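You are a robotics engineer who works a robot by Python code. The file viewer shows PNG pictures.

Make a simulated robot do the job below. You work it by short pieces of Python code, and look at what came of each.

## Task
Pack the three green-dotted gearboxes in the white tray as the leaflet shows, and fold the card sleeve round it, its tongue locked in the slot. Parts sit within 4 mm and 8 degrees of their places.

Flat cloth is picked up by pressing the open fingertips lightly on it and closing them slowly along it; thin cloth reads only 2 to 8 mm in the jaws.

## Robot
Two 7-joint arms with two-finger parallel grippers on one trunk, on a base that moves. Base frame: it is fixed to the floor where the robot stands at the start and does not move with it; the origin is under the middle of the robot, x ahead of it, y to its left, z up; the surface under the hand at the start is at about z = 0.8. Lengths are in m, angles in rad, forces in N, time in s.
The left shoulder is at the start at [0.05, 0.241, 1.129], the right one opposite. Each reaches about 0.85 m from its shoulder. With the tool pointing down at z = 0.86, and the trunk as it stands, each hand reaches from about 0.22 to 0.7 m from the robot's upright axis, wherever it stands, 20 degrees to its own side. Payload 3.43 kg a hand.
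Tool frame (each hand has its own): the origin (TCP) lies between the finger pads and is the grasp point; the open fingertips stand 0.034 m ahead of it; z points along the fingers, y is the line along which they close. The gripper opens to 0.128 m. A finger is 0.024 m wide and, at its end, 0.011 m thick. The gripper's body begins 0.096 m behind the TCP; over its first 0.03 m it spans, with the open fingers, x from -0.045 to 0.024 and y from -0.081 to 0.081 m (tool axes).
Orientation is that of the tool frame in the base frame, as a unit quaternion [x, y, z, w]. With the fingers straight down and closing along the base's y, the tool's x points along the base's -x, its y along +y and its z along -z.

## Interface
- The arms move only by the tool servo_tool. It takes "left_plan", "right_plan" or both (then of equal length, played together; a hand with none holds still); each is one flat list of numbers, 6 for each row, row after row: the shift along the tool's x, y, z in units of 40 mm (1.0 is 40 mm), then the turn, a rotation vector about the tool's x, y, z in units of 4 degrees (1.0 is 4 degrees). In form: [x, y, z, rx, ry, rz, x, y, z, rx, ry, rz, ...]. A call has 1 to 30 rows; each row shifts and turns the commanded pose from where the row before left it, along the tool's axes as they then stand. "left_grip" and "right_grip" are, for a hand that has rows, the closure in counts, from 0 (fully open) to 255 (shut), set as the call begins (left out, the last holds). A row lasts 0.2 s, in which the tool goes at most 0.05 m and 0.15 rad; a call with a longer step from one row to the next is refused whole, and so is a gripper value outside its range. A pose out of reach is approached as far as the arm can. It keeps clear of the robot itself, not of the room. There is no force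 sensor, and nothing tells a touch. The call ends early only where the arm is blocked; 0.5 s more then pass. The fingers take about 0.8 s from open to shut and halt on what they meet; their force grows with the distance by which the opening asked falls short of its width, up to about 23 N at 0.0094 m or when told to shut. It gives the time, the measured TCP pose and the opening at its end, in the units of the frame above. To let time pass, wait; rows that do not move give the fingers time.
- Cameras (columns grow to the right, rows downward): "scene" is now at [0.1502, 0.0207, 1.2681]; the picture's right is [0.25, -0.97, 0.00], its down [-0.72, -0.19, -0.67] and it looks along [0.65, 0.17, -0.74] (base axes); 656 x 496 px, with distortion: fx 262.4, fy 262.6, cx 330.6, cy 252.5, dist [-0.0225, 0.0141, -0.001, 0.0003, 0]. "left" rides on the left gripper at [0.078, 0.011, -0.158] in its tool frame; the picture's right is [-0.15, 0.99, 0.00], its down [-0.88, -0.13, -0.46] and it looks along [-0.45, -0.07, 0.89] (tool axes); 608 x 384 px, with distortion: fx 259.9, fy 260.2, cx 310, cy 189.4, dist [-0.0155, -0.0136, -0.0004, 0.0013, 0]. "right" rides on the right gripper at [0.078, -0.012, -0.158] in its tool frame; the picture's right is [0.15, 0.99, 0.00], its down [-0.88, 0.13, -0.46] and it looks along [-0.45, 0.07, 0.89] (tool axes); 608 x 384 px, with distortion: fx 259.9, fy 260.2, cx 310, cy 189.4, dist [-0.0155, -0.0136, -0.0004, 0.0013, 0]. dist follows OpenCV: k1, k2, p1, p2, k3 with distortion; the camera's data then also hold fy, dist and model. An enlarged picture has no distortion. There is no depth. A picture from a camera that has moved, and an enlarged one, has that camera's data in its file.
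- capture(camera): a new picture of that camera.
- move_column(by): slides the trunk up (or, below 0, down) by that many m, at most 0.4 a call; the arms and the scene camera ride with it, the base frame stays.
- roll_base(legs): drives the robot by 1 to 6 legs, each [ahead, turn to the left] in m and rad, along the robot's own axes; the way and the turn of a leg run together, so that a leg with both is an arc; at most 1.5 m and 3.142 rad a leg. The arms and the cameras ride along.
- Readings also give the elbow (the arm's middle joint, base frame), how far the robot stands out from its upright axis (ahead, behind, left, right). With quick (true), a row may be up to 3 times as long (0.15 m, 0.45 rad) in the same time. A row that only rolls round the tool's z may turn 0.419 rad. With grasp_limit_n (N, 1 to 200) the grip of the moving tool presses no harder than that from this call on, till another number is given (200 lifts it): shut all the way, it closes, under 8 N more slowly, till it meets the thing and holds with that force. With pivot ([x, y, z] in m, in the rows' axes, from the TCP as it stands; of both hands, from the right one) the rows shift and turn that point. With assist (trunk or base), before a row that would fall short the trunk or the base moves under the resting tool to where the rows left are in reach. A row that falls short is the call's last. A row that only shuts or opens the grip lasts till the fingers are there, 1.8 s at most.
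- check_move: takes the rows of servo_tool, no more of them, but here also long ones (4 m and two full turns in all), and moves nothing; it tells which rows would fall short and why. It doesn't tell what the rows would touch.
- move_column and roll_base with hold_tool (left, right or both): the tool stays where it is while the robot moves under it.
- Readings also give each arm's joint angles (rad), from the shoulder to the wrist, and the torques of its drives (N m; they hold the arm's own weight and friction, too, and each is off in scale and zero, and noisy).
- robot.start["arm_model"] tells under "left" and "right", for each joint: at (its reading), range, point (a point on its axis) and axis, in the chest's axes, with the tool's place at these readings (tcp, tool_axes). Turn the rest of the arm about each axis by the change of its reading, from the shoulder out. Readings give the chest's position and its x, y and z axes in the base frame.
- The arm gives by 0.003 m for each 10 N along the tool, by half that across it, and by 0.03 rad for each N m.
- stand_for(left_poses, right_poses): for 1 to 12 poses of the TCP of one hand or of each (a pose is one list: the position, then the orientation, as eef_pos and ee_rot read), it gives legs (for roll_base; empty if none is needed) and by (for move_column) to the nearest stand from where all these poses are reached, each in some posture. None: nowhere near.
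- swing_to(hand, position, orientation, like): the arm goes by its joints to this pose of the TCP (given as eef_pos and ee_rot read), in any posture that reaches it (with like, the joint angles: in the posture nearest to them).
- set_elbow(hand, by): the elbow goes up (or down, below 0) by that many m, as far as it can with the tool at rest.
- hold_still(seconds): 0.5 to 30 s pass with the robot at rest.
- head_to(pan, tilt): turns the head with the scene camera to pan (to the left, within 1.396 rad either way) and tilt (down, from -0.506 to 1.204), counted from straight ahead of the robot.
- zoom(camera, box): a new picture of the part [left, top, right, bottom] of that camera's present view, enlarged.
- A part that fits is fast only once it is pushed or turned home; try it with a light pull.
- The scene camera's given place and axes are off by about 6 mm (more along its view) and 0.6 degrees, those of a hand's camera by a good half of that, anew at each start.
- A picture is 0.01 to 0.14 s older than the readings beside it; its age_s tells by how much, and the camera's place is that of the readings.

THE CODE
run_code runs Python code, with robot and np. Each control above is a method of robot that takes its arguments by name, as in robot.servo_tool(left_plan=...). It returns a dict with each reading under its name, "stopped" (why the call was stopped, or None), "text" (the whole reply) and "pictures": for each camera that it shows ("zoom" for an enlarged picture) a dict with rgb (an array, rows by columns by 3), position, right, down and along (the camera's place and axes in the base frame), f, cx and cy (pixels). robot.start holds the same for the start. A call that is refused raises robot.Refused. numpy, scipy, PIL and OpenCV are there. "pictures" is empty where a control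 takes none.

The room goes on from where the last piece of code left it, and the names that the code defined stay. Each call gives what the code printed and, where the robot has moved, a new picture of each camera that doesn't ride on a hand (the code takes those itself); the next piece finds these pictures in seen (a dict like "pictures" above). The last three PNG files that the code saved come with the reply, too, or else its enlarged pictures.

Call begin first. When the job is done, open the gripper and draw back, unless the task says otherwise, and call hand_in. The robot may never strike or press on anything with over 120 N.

Request:
begin()

```text
The code runs in /workdir/runs/start0.
t: 0.0
left_eef_pos: [0.3433, 0.275, 1.087]
left_ee_rot: [0.0, 1.0, -0.001, 0.001]
left_grip_width: 0.128
left_joint angles: [-0.201, 2.307, 0.578, 2.039, 2.337, -1.477, 0.728]
left_joint torques: [6.66, 5.56, 4.02, -4.13, -0.03, -0.04, 0.01]
left_elbow: [0.1099, 0.4648, 1.3362]
right_eef_pos: [0.3713, -0.0314, 1.0822]
right_ee_rot: [0.001, 1.0, 0.0, 0.001]
right_grip_width: 0.1277
right_joint angles: [1.798, 0.274, -1.213, 1.721, -1.272, 1.941, -1.6]
right_joint torques: [12.43, 1.6, 5.94, -2.1, 0.01, -0.1, -0.03]
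right_elbow: [0.3445, -0.3048, 1.2046]
trunk travel left (down, up): [-0.3, 0.101]
robot x, y, heading: [-0.0029, -0.0002, -0.003]
stands out: [0.419, 0.28, 0.538, 0.368]
chest position: [0.0013, 0.0006, 1.1287]
chest axes: [[1.0, 0.0, 0.0], [0.0, 1.0, 0.0], [0.0, 0.0, 1.0]]
head pan, tilt: [0.253, 0.836]
at 0 s; pictures: scene
```

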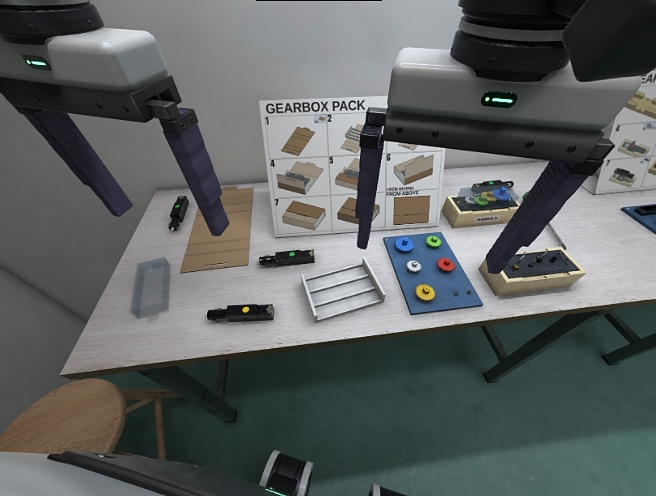

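```python
import cv2, json
from PIL import Image
print(robot.start.keys())
print(robot.start['arm_model'])
def save(p,name):
    Image.fromarray(np.asarray(p['rgb']).astype(np.uint8)).save(name)
r=robot.zoom(camera='scene',box=[250,90,450,245]); save(r['pictures']['zoom'],'a.png')
print(r['text'])
print({k:v for k,v in r['pictures']['zoom'].items() if k!='rgb'}, r['pictures']['zoom']['rgb'].shape)
r=robot.capture(camera='left'); save(r['pictures']['left'],'b.png')
r=robot.capture(camera='right'); save(r['pictures']['right'],'c.png')
print({k:v for k,v in r['pictures']['right'].items() if k!='rgb'})
```

```text
dict_keys(['stopped', 'text', 't', 'left_eef_pos', 'left_ee_rot', 'left_grip_width', 'left_joint angles', 'left_joint torques', 'left_elbow', 'right_eef_pos', 'right_ee_rot', 'right_grip_width', 'right_joint angles', 'right_joint torques', 'right_elbow', 'trunk travel left (down, up)', 'robot x, y, heading', 'stands out', 'chest position', 'chest axes', 'head pan, tilt', 'pictures', 'arm_model'])
{'left': {'at': [-0.20141, 2.30733, 0.57753, 2.03802, 2.33752, -1.47742, 0.7271], 'range': [[-1.15192, 2.96706], [-0.40143, 2.56563], [-2.56563, 2.56563], [0.03491, 2.51327], [-2.86234, 2.86234], [-2.00713, 2.00713], [-3.00197, 3.00197]], 'point': [[0.05, 0.1768, 0.0], [0.05, 0.2412, 0.0], [0.0625, 0.31, 0.0612], [0.1097, 0.4635, 0.2086], [0.1917, 0.4099, 0.2136], [0.3436, 0.2751, 0.1947], [0.3436, 0.275, 0.1397]], 'axis': [[0.0, -1.0, 0.0], [0.9798, 0.0, -0.2], [-0.1343, -0.7408, -0.6581], [0.4107, 0.5628, -0.7173], [-0.7446, 0.6611, 0.0923], [-0.6639, -0.7479, 0.0004], [-0.0005, 0.001, 1.0]], 'slides': [False, False, False, False, False, False, False], 'tcp': [0.3437, 0.2749, -0.0413], 'tool_axes': [[-1.0, -0.0012, -0.0005], [-0.0012, 1.0, -0.001], [0.0005, -0.001, -1.0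]]}, 'right': {'at': [1.79786, 0.27471, -1.21318, 1.72037, -1.27304, 1.94028, -1.59977], 'range': [[-1.15192, 2.96706], [-0.40143, 2.56563], [-2.56563, 2.56563], [0.03491, 2.51327], [-2.86234, 2.86234], [-2.00713, 2.00713], [-3.00197, 3.00197]], 'point': [[0.05, -0.1767, 0.0], [0.05, -0.2411, 0.0], [0.1372, -0.2664, 0.0202], [0.3441, -0.3072, 0.0751], [0.3657, -0.2204, 0.1153], [0.3713, -0.0303, 0.1891], [0.3713, -0.0303, 0.1341]], 'axis': [[0.0, -1.0, 0.0], [0.2251, 0.0, -0.9743], [0.9378, -0.2714, 0.2167], [-0.3034, -0.3369, 0.8913], [0.0272, 0.932, 0.3616], [-0.9996, 0.0292, -0.0001], [0.0001, 0.0005, -1.0]], 'slides': [False, False, False, False, False, False, False], 'tcp': [0.3713, -0.0302, -0.0469], 'tool_axes': [[-1.0, 0.0002, -0.0001], [0.0002, 1.0, 0.0005], [0.0001, 0.0005, -1.0]]}}
3.22 times; it has an f, cx and cy of its own
{'position': array([0.1502, 0.0207, 1.2681]), 'right': array([ 0.2502, -0.9682,  0.    ]), 'down': array([-0.7184, -0.1857, -0.6704]), 'along': array([ 0.6491,  0.1678, -0.742 ]), 'f': 844.6, 'cx': 265.1, 'cy': 525.6, 'age_s': 0.042} (502, 656, 3)
{'position': array([ 0.2949, -0.0423,  1.2388]), 'right': array([-0.1471,  0.9892,  0.0013]), 'down': array([0.8802, 0.1303, 0.4564]), 'along': array([ 0.4512,  0.0683, -0.8898]), 'f': 259.9, 'cx': 310.0, 'cy': 189.4, 'fy': 260.2, 'dist': array([-0.0155, -0.0136, -0.0004,  0.0013,  0.    ]), 'model': 'radial', 'age_s': 0.033}
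at 0 s; pictures: a.png, b.png, c.png
```

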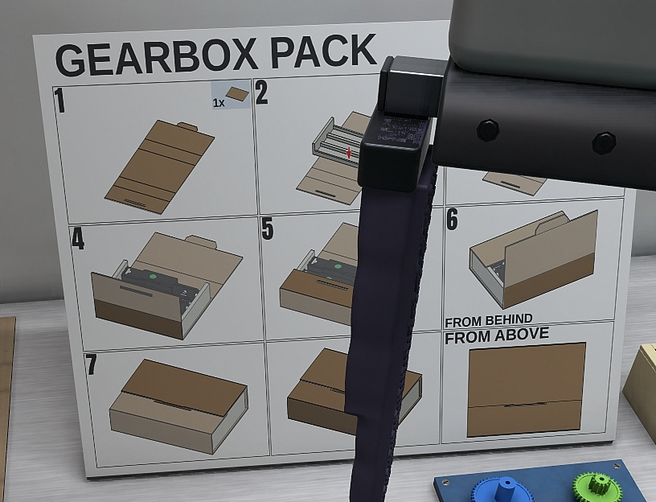

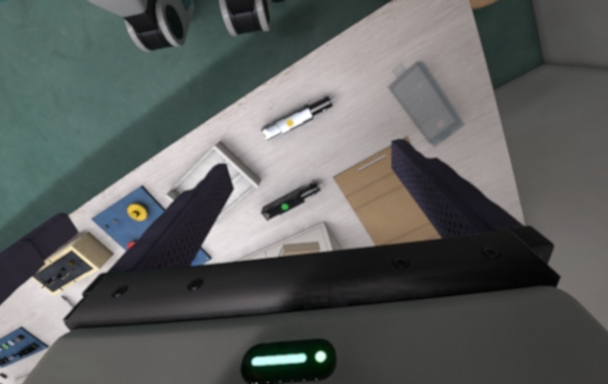

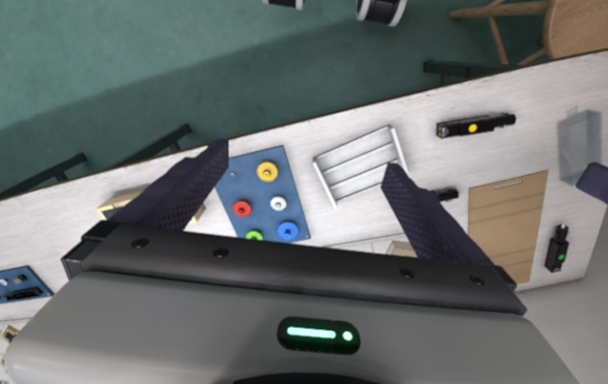

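```python
from scipy.spatial.transform import Rotation as Rot, Slerp
np.set_printoptions(precision=4,suppress=True,linewidth=150)
S={'last':robot.start}
def upd(r):
    if 'left_eef_pos' in r: S['last']=r
    if r.get('stopped'): print('STOPPED:',r['stopped'])
    return r
def pose(h):
    r=S['last']; return np.array(r[h+'_eef_pos'],float), Rot.from_quat(r[h+'_ee_rot'])
def ray(p,u,v):
    if 'dist' in p and p['dist'] is not None:
        K=np.array([[p['f'],0,p['cx']],[0,p.get('fy',p['f']),p['cy']],[0,0,1]],float)
        xy=cv2.undistortPoints(np.array([[[u,v]]],float),K,np.array(p['dist'],float))[0,0]
    else:
        xy=[(u-p['cx'])/p['f'],(v-p['cy'])/p.get('fy',p['f'])]
    d=np.array(p['right'])*xy[0]+np.array(p['down'])*xy[1]+np.array(p['along'])
    return np.array(p['position'],float),d/np.linalg.norm(d)
def onz(p,u,v,z):
    o,d=ray(p,u,v); return o+d*(z-o[2])/d[2]
def proj(p,X):
    X=np.atleast_2d(np.array(X,float))-np.array(p['position'])
    M=np.array([p['right'],p['down'],p['along']],float)
    C=X@M.T
    K=np.array([[p['f'],0,p['cx']],[0,p.get('fy',p['f']),p['cy']],[0,0,1]],float)
    d=np.array(p['dist'],float) if p.get('dist') is not None else np.zeros(5)
    return cv2.projectPoints(C,np.zeros(3),np.zeros(3),K,d)[0][:,0,:]
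def tri(obs):
    A=np.zeros((3,3));b=np.zeros(3);rs=[]
    for p,u,v in obs:
        o,d=ray(p,u,v);M=np.eye(3)-np.outer(d,d);A+=M;b+=M@o;rs.append((o,M))
    X=np.linalg.solve(A,b)
    return X,[round(float(np.linalg.norm(M@(X-o))),4) for o,M in rs]
def rows_from(p0,R0,wps,step=0.03,rstep=0.12):
    rows=[]
    for p1,R1 in wps:
        p1=np.array(p1,float)
        dR=(R0.inv()*R1).as_rotvec()
        n=int(max(1,np.ceil(np.linalg.norm(p1-p0)/step-1e-6),np.ceil(np.linalg.norm(dR)/rstep-1e-6)))
        Rk=R0
        for i in range(n):
            rows.append(list(Rk.inv().apply((p1-p0)/n)/0.04)+list(np.degrees(dR/n)/4))
            Rk=Rk*Rot.from_rotvec(dR/n)
        p0,R0=p1,R1
    return rows
def flat(rows): return [float(x) for r in rows for x in r]
def path(h,wps,grip=None,step=0.03,rstep=0.12,verbose=True,**kw):
    p0,R0=pose(h)
    rows=rows_from(p0,R0,wps,step,rstep)
    for i in range(0,len(rows),30):
        a={h+'_plan':flat(rows[i:i+30])}
        if grip is not None: a[h+'_grip']=grip
        r=upd(robot.servo_tool(**a,**kw))
        if r.get('stopped'): break
    p,R=pose(h)
    if verbose: print(h,'at',p,'err mm',(p-np.array(wps[-1][0]))*1000,'rot err deg',np.degrees((R*wps[-1][1].inv()).as_rotvec()).round(2),'w',r[h+'_grip_width'],'t',r['t'])
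    return r
def go(h,p,R=None,**kw):
    if R is None: R=pose(h)[1]
    return path(h,[(p,R)],**kw)
RD=Rot.from_matrix(np.diag([-1.,1,-1]))
def Rz(deg): return Rot.from_euler('z',deg,degrees=True)
def cap(c,name=None):
    r=robot.capture(camera=c); p=r['pictures'][c]
    if name: save(p,name)
    return p
def zoom(c,box,name=None):
    r=robot.zoom(camera=c,box=[int(round(x)) for x in box]); p=r['pictures']['zoom']
    if name: save(p,name)
    return p
sc=robot.start['pictures']['scene']
for n,(u,v) in dict(e1=(60,375),e2=(656,296),e3=(156,189),tray=(343,290),card1=(181,272),card2=(249,264),card3=(253,188),g1=(287,258),g2=(179,212),y=(240,314),l1=(275,237),l2=(440,226),g3=(492,186)).items():
    print(n,onz(sc,u,v,0.8))
r=go('right',[0.33,-0.28,1.10],RD)
print(r['text'])
a=zoom('scene',[250,90,450,245],'a.png')
```

```text
e1 [0.1727 0.5013 0.8   ]
e2 [ 0.6101 -0.5623  0.8   ]
e3 [0.6806 0.7179 0.8   ]
tray [0.4621 0.074  0.8   ]
card1 [0.417  0.4399 0.8   ]
card2 [0.4775 0.3007 0.8   ]
card3 [0.7601 0.4269 0.8   ]
g1 [0.517  0.2219 0.8   ]
g2 [0.6012 0.5779 0.8   ]
y [0.3548 0.2599 0.8   ]
l1 [0.5757 0.2767 0.8   ]
l2 [ 0.7239 -0.1309  0.8   ]
g3 [ 0.9585 -0.294   0.8   ]
right at [ 0.3297 -0.2768  1.0998] err mm [-0.3  3.2 -0.2] rot err deg [ 0.11 -0.11 -0.11] w 0.1277 t 2.4
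t: 2.4
left_eef_pos: [0.3434, 0.2752, 1.0869]
left_ee_rot: [0.0, 1.0, -0.001, 0.001]
left_grip_width: 0.128
left_joint angles: [-0.201, 2.307, 0.579, 2.035, 2.34, -1.48, 0.726]
left_joint torques: [6.62, 5.69, 4.22, -3.95, -0.06, -0.05, 0.06]
left_elbow: [0.106, 0.4643, 1.3373]
right_eef_pos: [0.3297, -0.2768, 1.0998]
right_ee_rot: [0.001, 1.0, 0.001, 0.001]
right_grip_width: 0.1277
right_joint angles: [2.121, 1.103, -1.463, 2.053, -1.04, 1.962, -2.072]
right_joint torques: [7.73, -2.37, 4.89, -3.51, -0.09, 0.0, -0.05]
right_elbow: [0.1827, -0.5089, 1.2124]
right joints allow a turn about the tool's z of: [5.236, -0.873]
trunk travel left (down, up): [-0.3, 0.101]
robot x, y, heading: [-0.0029, -0.0002, -0.003]
stands out: [0.392, 0.28, 0.538, 0.572]
chest position: [0.0007, -0.0011, 1.1279]
chest axes: [[1.0, 0.0001, -0.0001], [-0.0001, 1.0, -0.0003], [0.0001, 0.0003, 1.0]]
head pan, tilt: [0.253, 0.836]
at 2 s; pictures: scene, a.png
```

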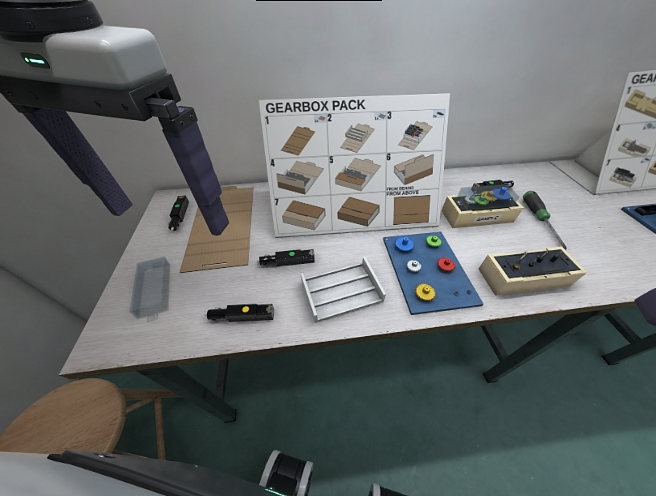

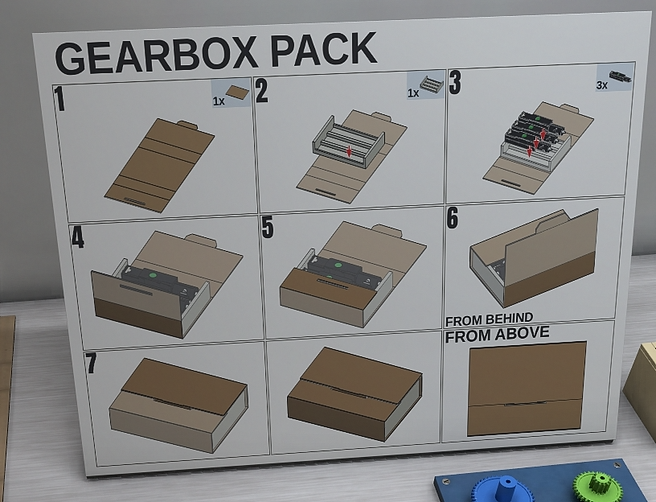

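```python
a=zoom('scene',[262,108,370,162],'a.png')
b=zoom('scene',[340,105,448,160],'b.png')
c=zoom('scene',[266,150,376,235],'c.png')
print(a['rgb'].shape)
```

```text
(502, 656, 3)
at 2 s; pictures: a.png, b.png, c.png
```

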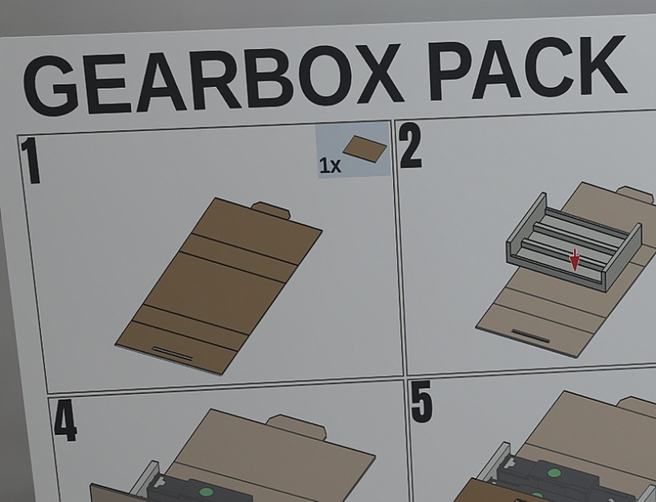

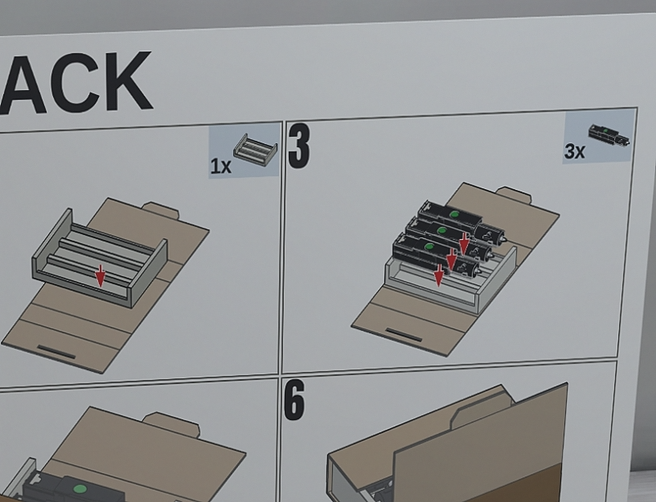

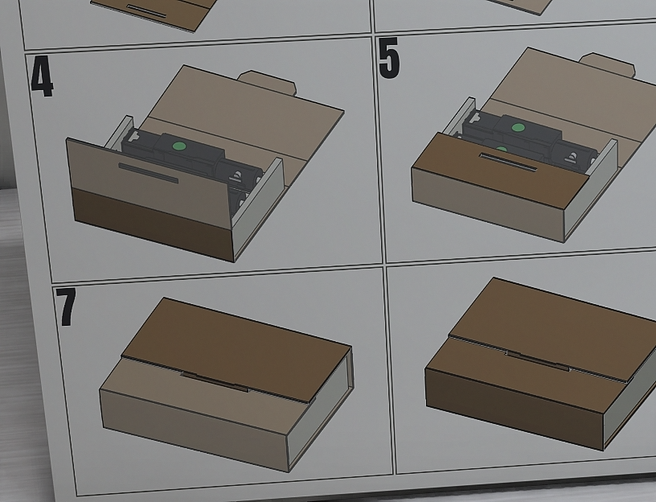

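```python
a=zoom('scene',[336,148,446,232],'a.png')
b=zoom('scene',[120,170,330,330],'b.png')
c=zoom('scene',[430,165,590,300],'c.png')
```

```text
at 2 s; pictures: a.png, b.png, c.png
```

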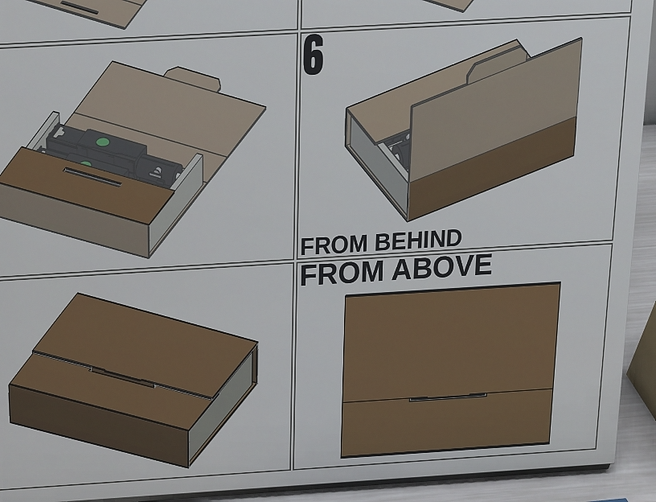

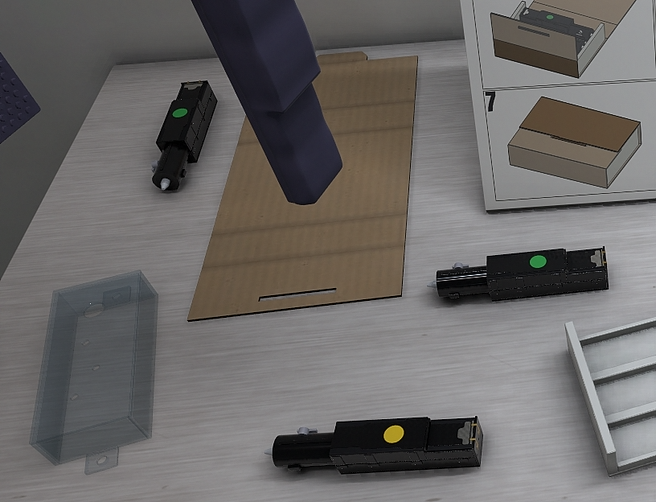

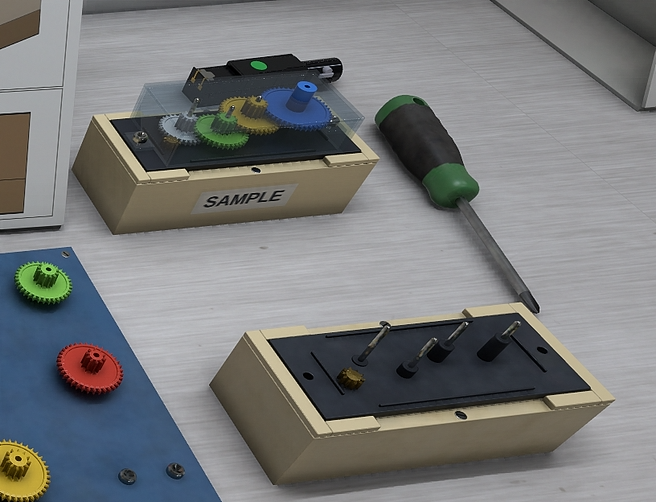

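```python
upd(robot.head_to(pan=-0.6,tilt=0.7)); a=cap('scene','a.png')
upd(robot.head_to(pan=1.1,tilt=0.9)); b=cap('scene','b.png')
upd(robot.head_to(pan=0.0,tilt=1.2)); c=cap('scene','c.png')
upd(robot.head_to(pan=0.39,tilt=0.8))
```

```text
at 9 s; pictures: scene, a.png, b.png, c.png
```

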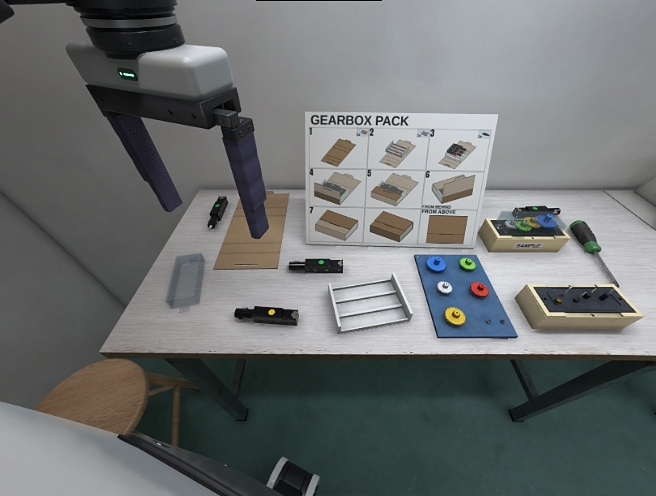

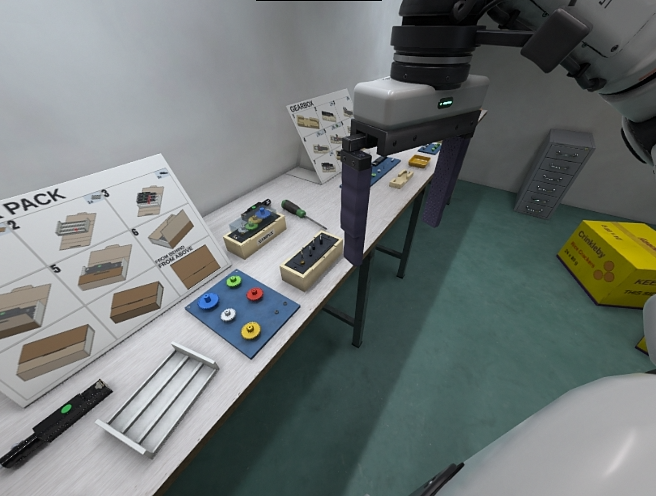

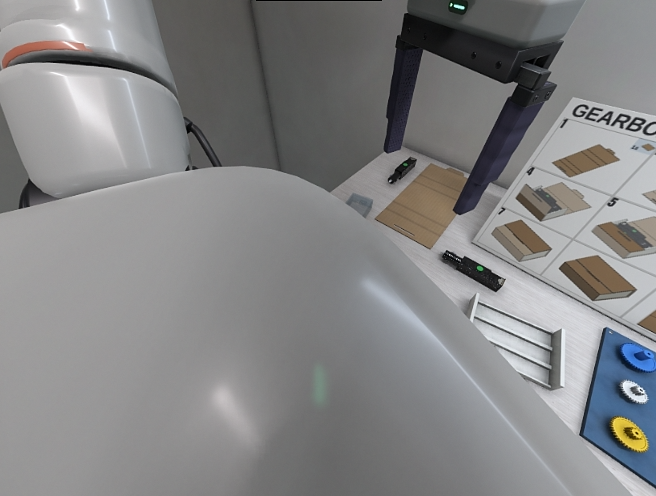

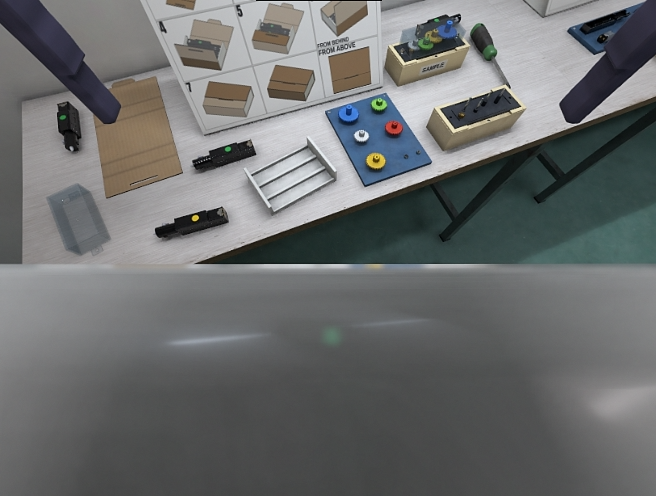

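```python
TH=22.4
def W(u,v,z): return Rz(TH).apply([u,v,z])
def T(X): return Rz(-TH).apply(X)
def RT(yaw=0,pitch=0,roll=0):
    # tool down in table frame; yaw about vertical; pitch>0: fingers lean to point away from robot(+u after yaw)
    return Rz(TH+yaw)*Rot.from_euler('y',-pitch,degrees=True)*Rot.from_euler('x',roll,degrees=True)*RD
s=seen['scene']
for n,(u,v,z) in dict(stool_r=(150,385,0.45),stool_r2=(150,385,0.6),stool_leg=(175,445,0),leg1=(243,420,0),leg2=(515,420,0),wheel=(295,460,0.1),e1=(101,353,.8),e2=(656,357,.8),e3=(196,189,.8),e4=(600,191,.8),ltop=(305,112,1.02)).items():
    print(n,T(onz(s,u,v,z)))
print(T(pose('left')[0]))
r=go('left',W(0.56,0.18,0.98),RT(0,0))
L1=cap('left','a.png')
r=go('left',W(0.66,0.18,0.95),RT(0,0))
L2=cap('left','b.png')
```

```text
stool_r [0.403 0.504 0.45 ]
stool_r2 [0.3566 0.4069 0.6   ]
stool_leg [0.3199 0.5897 0.    ]
leg1 [0.4052 0.3396 0.    ]
leg2 [ 0.4018 -0.7995  0.    ]
wheel [0.2628 0.0989 0.1   ]
e1 [0.3496 0.3934 0.8   ]
e2 [ 0.3417 -0.6114  0.8   ]
e3 [0.8968 0.4134 0.8   ]
e4 [ 0.8806 -0.9047  0.8   ]
ltop [0.937  0.0426 1.02  ]
[0.4222 0.1234 1.087 ]
left at [0.4501 0.3802 0.9791] err mm [ 0.9469  0.3823 -0.9   ] rot err deg [ 0.02 -0.11  0.2 ] w 0.128 t 10.9
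left at [0.5422 0.4174 0.9478] err mm [ 0.5923 -0.5247 -2.2   ] rot err deg [-0.07  0.34  0.09] w 0.128 t 12.1
at 12 s; pictures: scene, a.png, b.png
```

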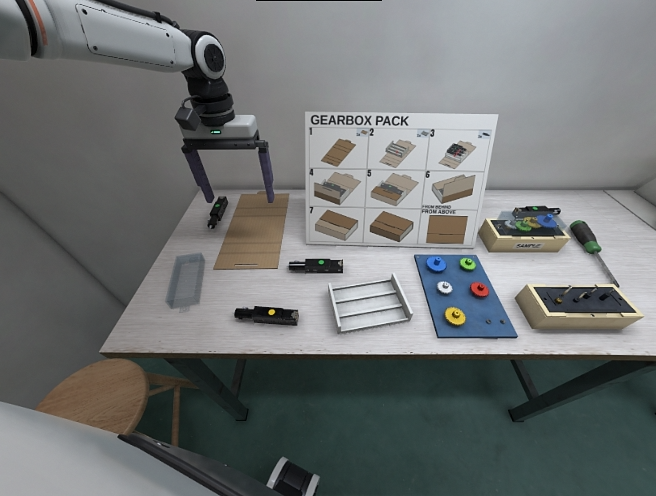

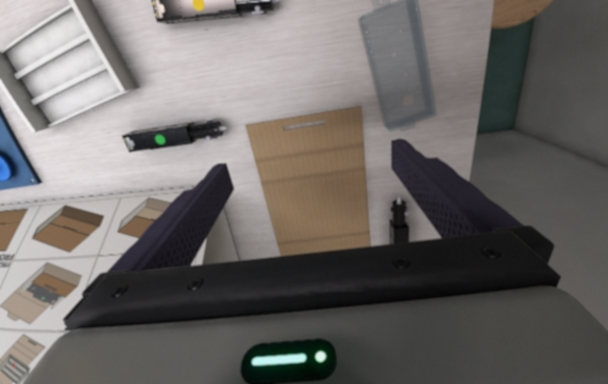

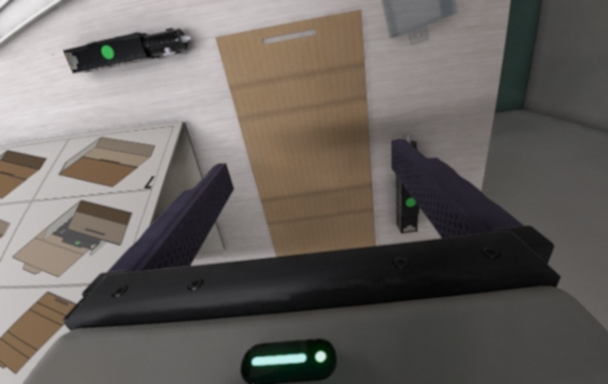

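```python
Z1=zoom('left',[205,0,385,114],'a.png')
Z2=zoom('left',[50,0,210,100],'b.png')
Z3=zoom('scene',[200,178,310,275],'c.png')
print(Z1['rgb'].shape)
```

```text
(384, 608, 3)
at 12 s; pictures: a.png, b.png, c.png
```

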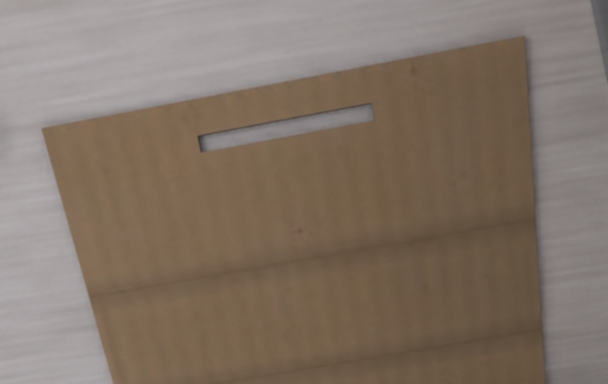

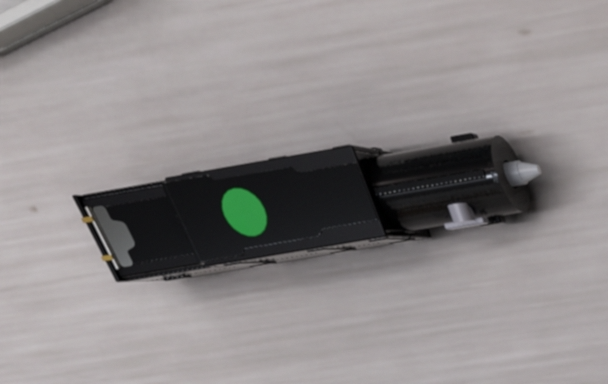

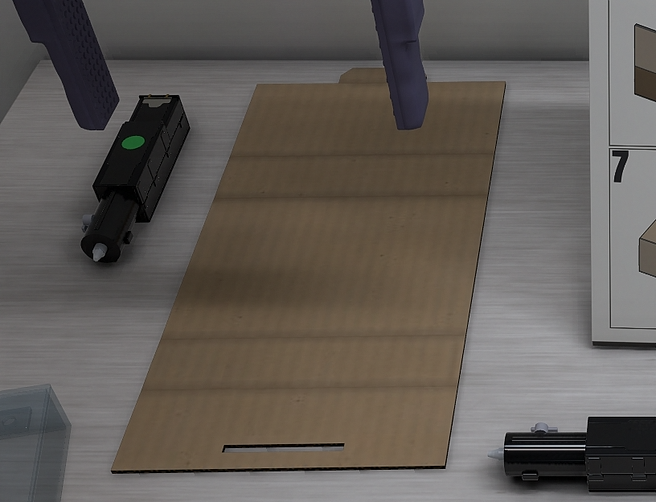

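```python
for n,o in dict(cR=[(Z1,42,128),(Z3,446,465),(L1,246,124.5)],cL=[(Z1,525,36),(Z3,111,469),(L1,360.5,106)],sR=[(Z1,198,136),(Z3,344,444)],sL=[(Z1,372,103),(Z3,223,445)]).items():
    X,e=tri(o); print(n,T(X),e)
X,e=tri([(Z1,42,128),(L1,246,124.5)]);print(T(X),e)
X,e=tri([(Z1,525,36),(L1,360.5,106)]);print(T(X),e)
z=0.802
for n,(u,v) in dict(nL=(111,469),nR=(446,465),c1L=(143,391),c1R=(457,387),c2L=(161,339),c2R=(466,334),c3L=(214,198),c3R=(488,195),c4L=(230,156),c4R=(494,154),fL=(257,84),fR=(506,82),tL=(339,83),tL2=(341,76),tL3=(353,68),tR=(427,82),sl1=(223,445),sl2=(344,444),sl3=(221,453),sl4=(344,451)).items():
    print(n,T(onz(Z3,u,v,z)))
for n,(u,v) in dict(nR=(42,128),nL=(525,36),s1=(198,136),s2=(372,103),s3=(202,152),s4=(374,121),c1R=(90,298),c1L=(535,221),c2L=(542,330)).items():
    print(n,T(onz(Z1,u,v,z)))
Z4=zoom('scene',[316,262,426,345],'a.png')
Z5=zoom('scene',[225,240,355,335],'b.png')
```

```text
cR [0.5493 0.0978 0.8035] [0.0008, 0.0025, 0.0021]
cL [0.5469 0.2461 0.8057] [0.0015, 0.0007, 0.0021]
sR [0.5598 0.145  0.8078] [0.0016, 0.0016]
sL [0.5589 0.1992 0.8089] [0.001, 0.001]
[0.5488 0.0969 0.7971] [0.0003, 0.0003]
[0.547  0.2474 0.7968] [0.0012, 0.0012]
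nL [0.5508 0.249  0.802 ]
nR [0.5529 0.0967 0.802 ]
c1L [0.6001 0.2489 0.802 ]
c1R [0.6024 0.0983 0.802 ]
c2L [0.6362 0.2506 0.802 ]
c2R [0.6394 0.0987 0.802 ]
c3L [0.7496 0.2533 0.802 ]
c3R [0.7519 0.1008 0.802 ]
c4L [0.7886 0.2542 0.802 ]
c4R [0.7902 0.1017 0.802 ]
fL [0.8627 0.256  0.802 ]
fR [0.8645 0.1028 0.802 ]
tL [0.8636 0.2057 0.802 ]
tL2 [0.8714 0.2059 0.802 ]
tL3 [0.8803 0.2002 0.802 ]
tR [0.8646 0.1516 0.802 ]
sl1 [0.5653 0.2017 0.802 ]
sl2 [0.5658 0.1458 0.802 ]
sl3 [0.5604 0.2013 0.802 ]
sl4 [0.5615 0.1449 0.802 ]
nR [0.5494 0.0982 0.802 ]
nL [0.5477 0.2477 0.802 ]
s1 [0.5586 0.1455 0.802 ]
s2 [0.5578 0.2003 0.802 ]
s3 [0.563  0.1458 0.802 ]
s4 [0.5626 0.2003 0.802 ]
c1R [0.5993 0.0988 0.802 ]
c1L [0.5979 0.248  0.802 ]
c2L [0.6319 0.2486 0.802 ]
at 12 s; pictures: a.png, b.png
```

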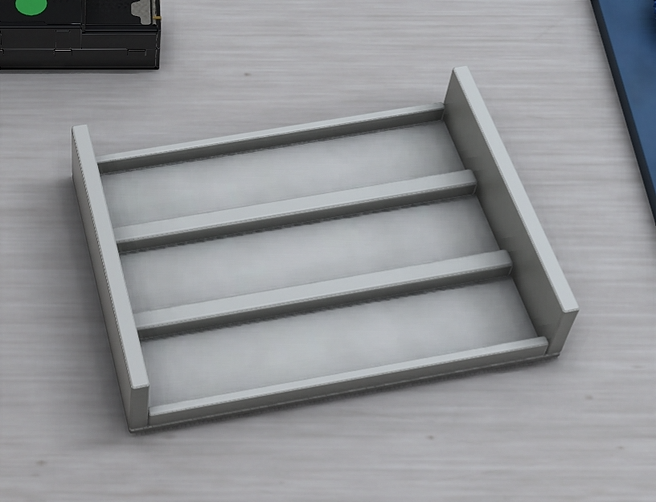

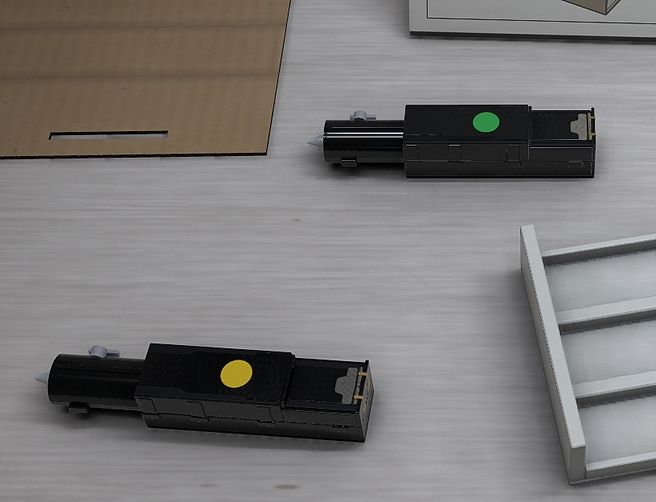

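```python
r=go('left',W(0.755,0.18,0.92),RT(0,8))
L3=cap('left','a.png')
c=proj(L3,W(0.868,0.178,0.8))[0]; print(c)
Z6=zoom('left',[c[0]-55,c[1]-35,c[0]+55,c[1]+35],'b.png')
```

```text
left at [0.6216 0.4505 0.9268] err mm [-7.8396 -3.6264  6.8   ] rot err deg [-0.41  0.56  0.01] w 0.128 t 13.4
[319.6542 209.4631]
at 13 s; pictures: scene, a.png, b.png
```

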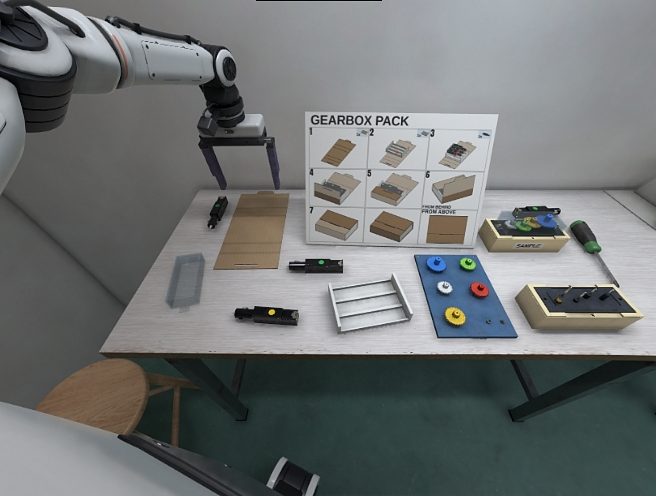

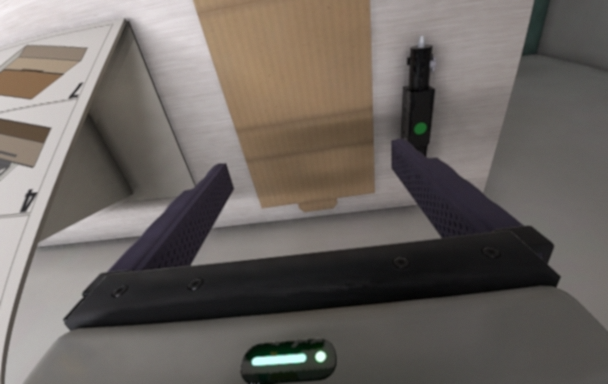

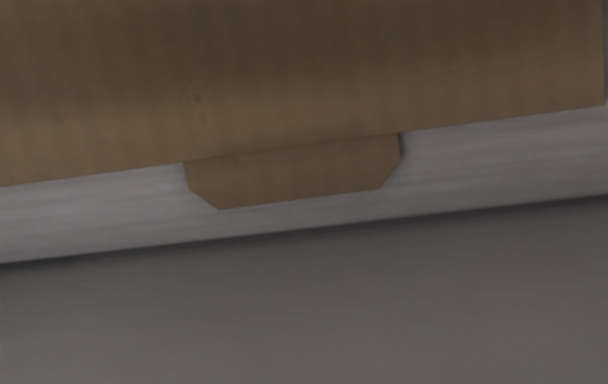

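```python
for n,(u,v) in dict(r1=(183,162),r2=(189,188),r3=(219,209),l3=(380,188),l2=(400,160),l1=(398,133),fL=(605,105)).items():
    print(n,T(onz(Z6,u,v,0.801)))
print(S['last']['text'])
go('left',W(0.62,0.2,1.0),RT(0,0))
go('left',[0.33,0.30,1.08],RD)
r=upd(robot.roll_base(legs=[[0,np.radians(TH)+0.003]]))
print(r['text'])
upd(robot.head_to(pan=0.1,tilt=0.85))
```

```text
r1 [0.8528 0.1509 0.801 ]
r2 [0.861 0.151 0.801]
r3 [0.8687 0.1572 0.801 ]
l3 [0.8683 0.1972 0.801 ]
l2 [0.8605 0.2028 0.801 ]
l1 [0.8523 0.203  0.801 ]
fL [0.8518 0.252  0.801 ]
t: 13.4
left_eef_pos: [0.6216, 0.4505, 0.9268]
left_ee_rot: [-0.194, 0.979, 0.011, 0.063]
left_grip_width: 0.128
left_joint angles: [-1.162, 2.559, 0.559, 0.785, 2.34, -1.211, 0.325]
left_joint torques: [15.69, 2.4, 2.65, -4.08, -0.16, 0.15, 0.03]
left_elbow: [0.3019, 0.4019, 1.2142]
left hand out of reach, approached as far as the arm can: row 4 (row 4: joint 1, 2 at its end (1 is at the shoulder); short by 0.011 m and 0.017 rad)
right_eef_pos: [0.3298, -0.2767, 1.0998]
right_ee_rot: [0.001, 1.0, 0.0, 0.001]
right_grip_width: 0.1277
right_joint angles: [2.121, 1.101, -1.463, 2.051, -1.042, 1.963, -2.068]
right_joint torques: [7.77, -2.3, 5.01, -3.82, 0.03, -0.11, -0.07]
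right_elbow: [0.1838, -0.5121, 1.2131]
left joints allow a turn about the tool's z of: [3.316, -2.618]
trunk travel left (down, up): [-0.3, 0.101]
robot x, y, heading: [-0.0029, -0.0002, -0.003]
stands out: [0.664, 0.28, 0.53, 0.572]
chest position: [0.0006, -0.0013, 1.1278]
chest axes: [[1.0, 0.0, 0.0], [0.0, 1.0, 0.0], [0.0, 0.0, 1.0]]
head pan, tilt: [0.389, 0.801]
left at [0.4945 0.4207 0.9984] err mm [-2.5045 -0.4728 -1.6   ] rot err deg [ 0.16 -0.2  -0.25] w 0.128 t 14.8
left at [0.3284 0.3023 1.079 ] err mm [-1.6  2.3 -1. ] rot err deg [ 0.34  0.11 -0.23] w 0.128 t 16.8
t: 18.7
left_eef_pos: [0.1822, 0.4073, 1.078]
left_ee_rot: [-0.201, 0.98, -0.001, -0.002]
left_grip_width: 0.128
left_joint angles: [-0.141, 2.185, 0.532, 2.093, 2.265, -1.538, 0.719]
left_joint torques: [6.35, 5.68, 4.3, -3.92, -0.02, -0.06, 0.0]
left_elbow: [-0.1092, 0.4852, 1.3115]
right_eef_pos: [0.4115, -0.124, 1.1002]
right_ee_rot: [-0.201, 0.98, 0.0, 0.0]
right_grip_width: 0.1277
right_joint angles: [2.117, 1.103, -1.463, 2.054, -1.044, 1.96, -2.07]
right_joint torques: [8.58, -1.88, 4.79, -3.6, 0.0, -0.16, -0.02]
right_elbow: [0.3676, -0.395, 1.2113]
trunk travel left (down, up): [-0.3, 0.101]
robot x, y, heading: [-0.0036, -0.0028, 0.402]
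stands out: [0.377, 0.28, 0.563, 0.572]
chest position: [-0.0016, 0.0004, 1.129]
chest axes: [[0.9189, 0.3946, 0.0], [-0.3946, 0.9189, -0.0001], [0.0, 0.0001, 1.0]]
head pan, tilt: [0.389, 0.801]
at 20 s; pictures: scene
```

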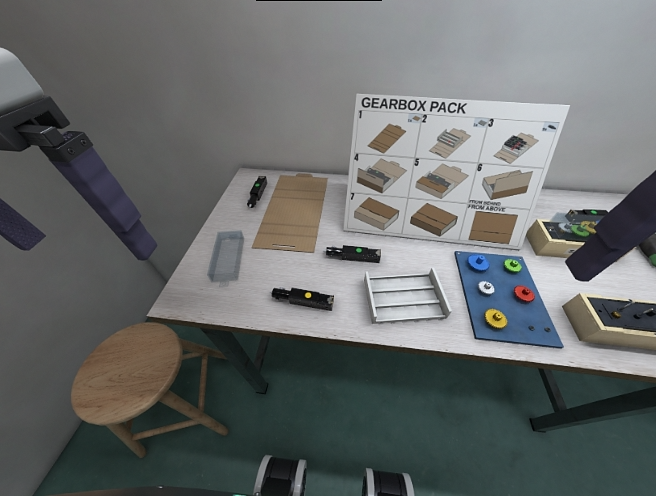

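```python
s2=seen['scene']
print('stool leg',T(onz(s2,228,434,0)),'leg',T(onz(s2,265,392,0)))
X,e=tri([(s2,357,94),(s,305,112),(L3,40,246)]);print('leaflet top left',T(X),e)
X,e=tri([(s2,345,231),(s,305,245),(L3,126,20)]);print('leaflet bottom left',T(X),e)
r=upd(robot.roll_base(legs=[[0.14,0]]))
print(r['robot x, y, heading'],T([*r['robot x, y, heading'][:2],0]))
upd(robot.head_to(pan=0.0,tilt=0.8))
```

```text
stool leg [0.2432 0.437  0.    ] leg [0.411  0.3316 0.    ]
leaflet top left [0.7319 0.0379 1.0531] [0.033, 0.033, 0.066]
leaflet bottom left [0.6276 0.0341 0.8053] [0.0051, 0.0029, 0.0023]
[0.1282, 0.0531, 0.403] [0.1388 0.0002 0.    ]
at 23 s; pictures: scene
```

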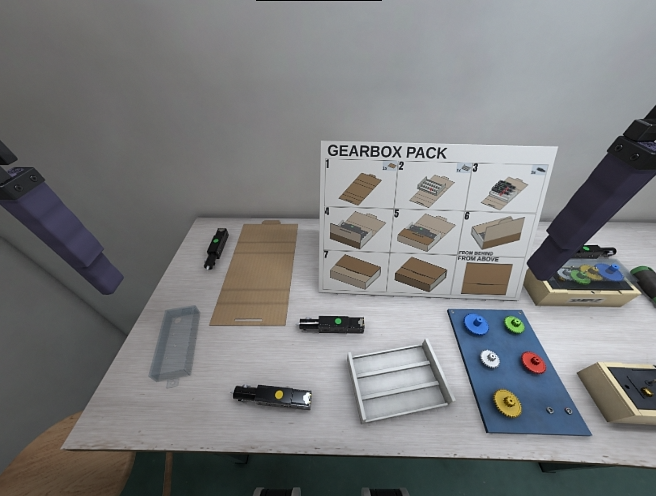

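```python
s3=seen['scene']
X,e=tri([(s2,357,94),(s,305,112),(s3,321,141)]);print('leaflet top left',T(X),e)
X,e=tri([(s2,345,231),(s,305,245),(s3,319,291)]);print('leaflet bottom left',T(X),e)
A=zoom('scene',[452,150,560,232])
im=Image.fromarray(A['rgb']).crop((150,100,520,380)).resize((1110,840),Image.LANCZOS); im.save('a.png')
Z7=zoom('scene',[338,332,464,428],'b.png')
Z8=zoom('scene',[280,285,388,366],'c.png')
```

```text
leaflet top left [0.7533 0.0263 1.0784] [0.0008, 0.0001, 0.0007]
leaflet bottom left [0.6283 0.0332 0.8065] [0.004, 0.004, 0.0015]
at 23 s; pictures: a.png, b.png, c.png
```

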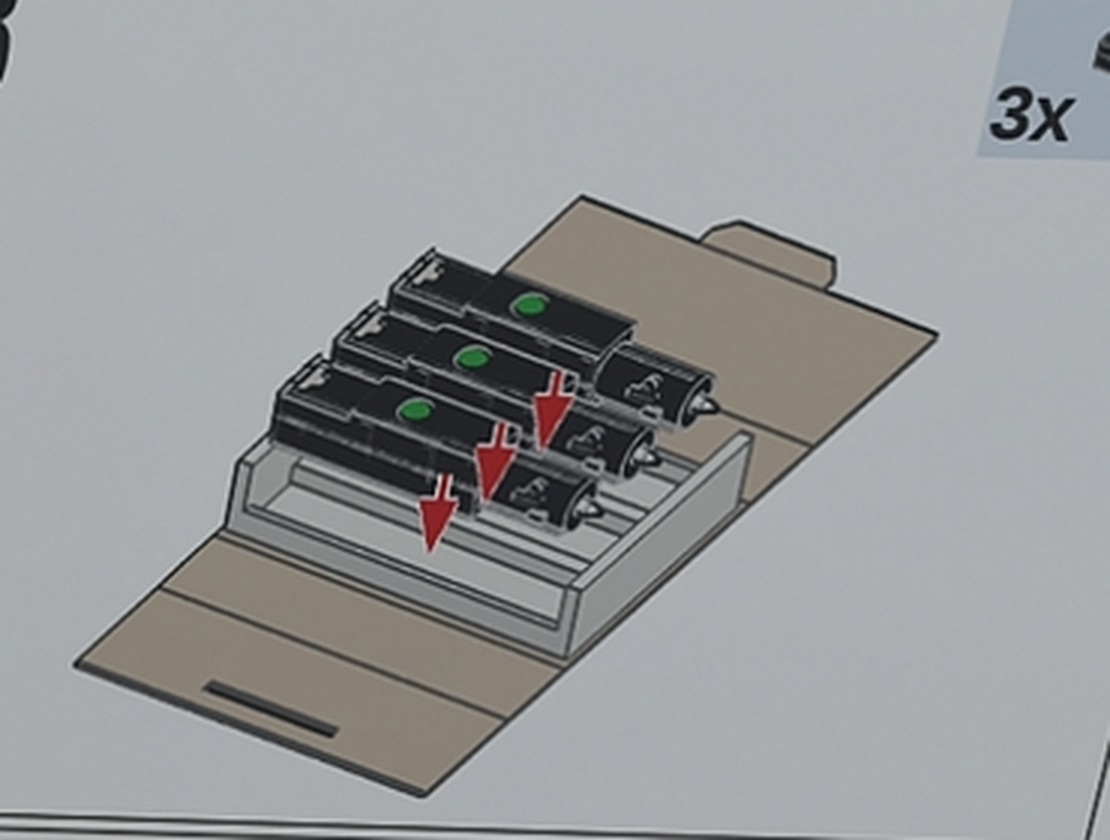

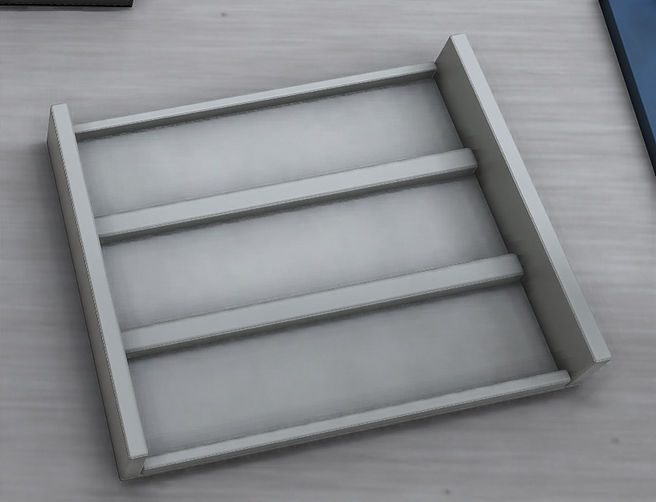

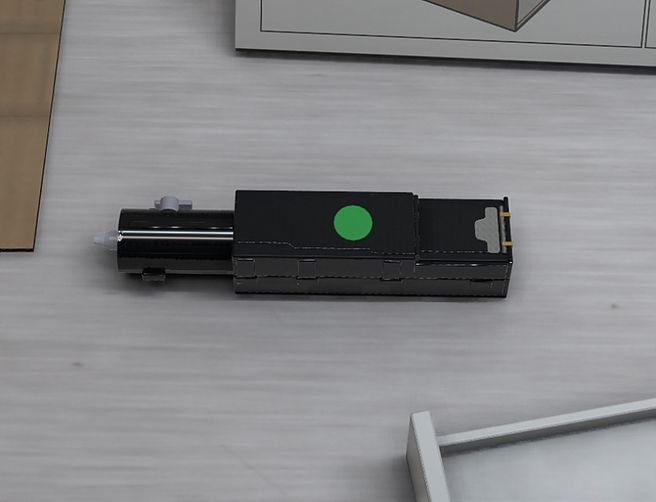

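```python
for n,o in dict(TLf=[(Z7,50,105),(Z4,73,126)],TLf2=[(Z7,66,103),(Z4,87,124)],TLn=[(Z7,129,457),(Z4,132,389)],TLn2=[(Z7,147,453),(Z4,149,386)],TRf=[(Z7,464,33),(Z4,467,66)],TRn=[(Z7,611,358),(Z4,579,309)],BLn=[(Z7,121,480),(Z4,131,431)],BRn=[(Z7,579,385),(Z4,560,355)],div=[(Z7,516,254),(Z4,507,250)],rail=[(Z7,567,370),(Z4,546,337)],
   gTL=[(Z8,236,190),(Z5,405,104)],gTL2=[(Z8,233,256),(Z5,404,142)],gBL=[(Z8,235,293),(Z5,406,177)],gBR=[(Z8,506,297),(Z5,594,178)],dot=[(Z8,352,222),(Z5,486,122)],tip=[(Z8,94,239),(Z5,307,141)],gTR=[(Z8,414,193),(Z5,527,104)]).items():
    X,e=tri(o); print(n,T(X),e)
AM=robot.start['arm_model']
def fk_chest(h,q,pts=False):
    m=AM[h]; R=np.eye(3); t=np.zeros(3); P=[]
    for i in range(7):
        a=np.array(m['axis'][i]); a=a/np.linalg.norm(a); p=np.array(m['point'][i])
        P.append(R@p+t)
        Ri=Rot.from_rotvec(a*(q[i]-m['at'][i])).as_matrix()
        t=R@(p-Ri@p)+t; R=R@Ri
    X=R@np.array(m['tcp'])+t; Rt=R@np.array(m['tool_axes']).T
    return (X,Rt,P) if pts else (X,Rt)
def chest():
    r=S['last']; return np.array(r['chest position']),Rot.from_matrix(np.array(r['chest axes']).T).as_matrix()
for h in ['left','right']:
    X,Rt=fk_chest(h,S['last'][h+'_joint angles']); c,C=chest()
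    print(c+C@X,pose(h)[0],np.degrees((Rot.from_matrix(C@Rt)*pose(h)[1].inv()).as_rotvec()))
from scipy.optimize import least_squares
def ik(h,p,R,q0,ch=None,wreg=0.003):
    c,C=ch if ch is not None else chest()
    pc=C.T@(np.array(p)-c); Rc=C.T@R.as_matrix()
    rg=np.array(AM[h]['range']); q0=np.clip(np.array(q0,float),rg[:,0]+0.021,rg[:,1]-0.021)
    def f(q):
        X,Rt=fk_chest(h,q)
        return np.r_[X-pc,0.2*Rot.from_matrix(Rt@Rc.T).as_rotvec(),wreg*(q-q0)]
    s=least_squares(f,q0,bounds=(rg[:,0]+0.02,rg[:,1]-0.02),max_nfev=60)
    return s.x,np.linalg.norm(s.fun[:6]),np.min(np.minimum(s.x-rg[:,0],rg[:,1]-s.x))
print(S['last']['text'])
```

```text
TLf [ 0.4828 -0.0224  0.8363] [0.0005, 0.0005]
TLf2 [ 0.4832 -0.0275  0.837 ] [0.0003, 0.0003]
TLn [ 0.3846 -0.0412  0.8327] [0.0002, 0.0002]
TLn2 [ 0.3857 -0.0464  0.8325] [0.0002, 0.0002]
TRf [ 0.5101 -0.1647  0.8356] [0.0006, 0.0006]
TRn [ 0.411  -0.1835  0.8343] [0.0005, 0.0005]
BLn [ 0.3841 -0.0413  0.8063] [0.0003, 0.0003]
BRn [ 0.411  -0.1837  0.8055] [0.0006, 0.0006]
div [ 0.4456 -0.1709  0.8151] [0.0005, 0.0005]
rail [ 0.4129 -0.1778  0.8139] [0.0005, 0.0005]
gTL [0.5534 0.0298 0.8344] [0.0001, 0.0001]
gTL2 [0.5318 0.0294 0.8329] [0.0004, 0.0004]
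gBL [0.5323 0.0299 0.8084] [0.0001, 0.0001]
gBR [ 0.5332 -0.0554  0.8062] [0.0002, 0.0002]
dot [ 0.5439 -0.0065  0.8326] [0.0003, 0.0003]
tip [0.5438 0.0746 0.8202] [0.0002, 0.0002]
gTR [ 0.5525 -0.0253  0.8353] [0.0002, 0.0002]
[0.3131 0.462  1.0789] [0.3132 0.4617 1.0782] [ 0.1295 -0.1335 -0.2053]
[ 0.5421 -0.0692  1.1005] [ 0.542  -0.0694  1.0992] [ 0.0446  0.0181 -0.042 ]
t: 22.6
left_eef_pos: [0.3132, 0.4617, 1.0782]
left_ee_rot: [-0.201, 0.98, -0.001, -0.002]
left_grip_width: 0.128
left_joint angles: [-0.141, 2.185, 0.532, 2.093, 2.265, -1.538, 0.719]
left_joint torques: [6.16, 6.15, 4.4, -3.66, -0.04, -0.07, 0.03]
left_elbow: [0.0247, 0.5419, 1.3109]
right_eef_pos: [0.542, -0.0694, 1.0992]
right_ee_rot: [-0.201, 0.98, 0.0, 0.0]
right_grip_width: 0.1277
right_joint angles: [2.117, 1.103, -1.464, 2.054, -1.045, 1.96, -2.07]
right_joint torques: [7.98, -2.24, 4.87, -3.33, 0.01, -0.12, -0.06]
right_elbow: [0.4981, -0.3408, 1.2135]
trunk travel left (down, up): [-0.3, 0.101]
robot x, y, heading: [0.1287, 0.0534, 0.403]
stands out: [0.377, 0.28, 0.563, 0.572]
chest position: [0.1299, 0.0554, 1.1296]
chest axes: [[0.9193, 0.3936, 0.0], [-0.3936, 0.9193, 0.0], [0.0, 0.0, 1.0]]
head pan, tilt: [0.0, 0.801]
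at 23 s; pictures: none, as the robot has not moved
```

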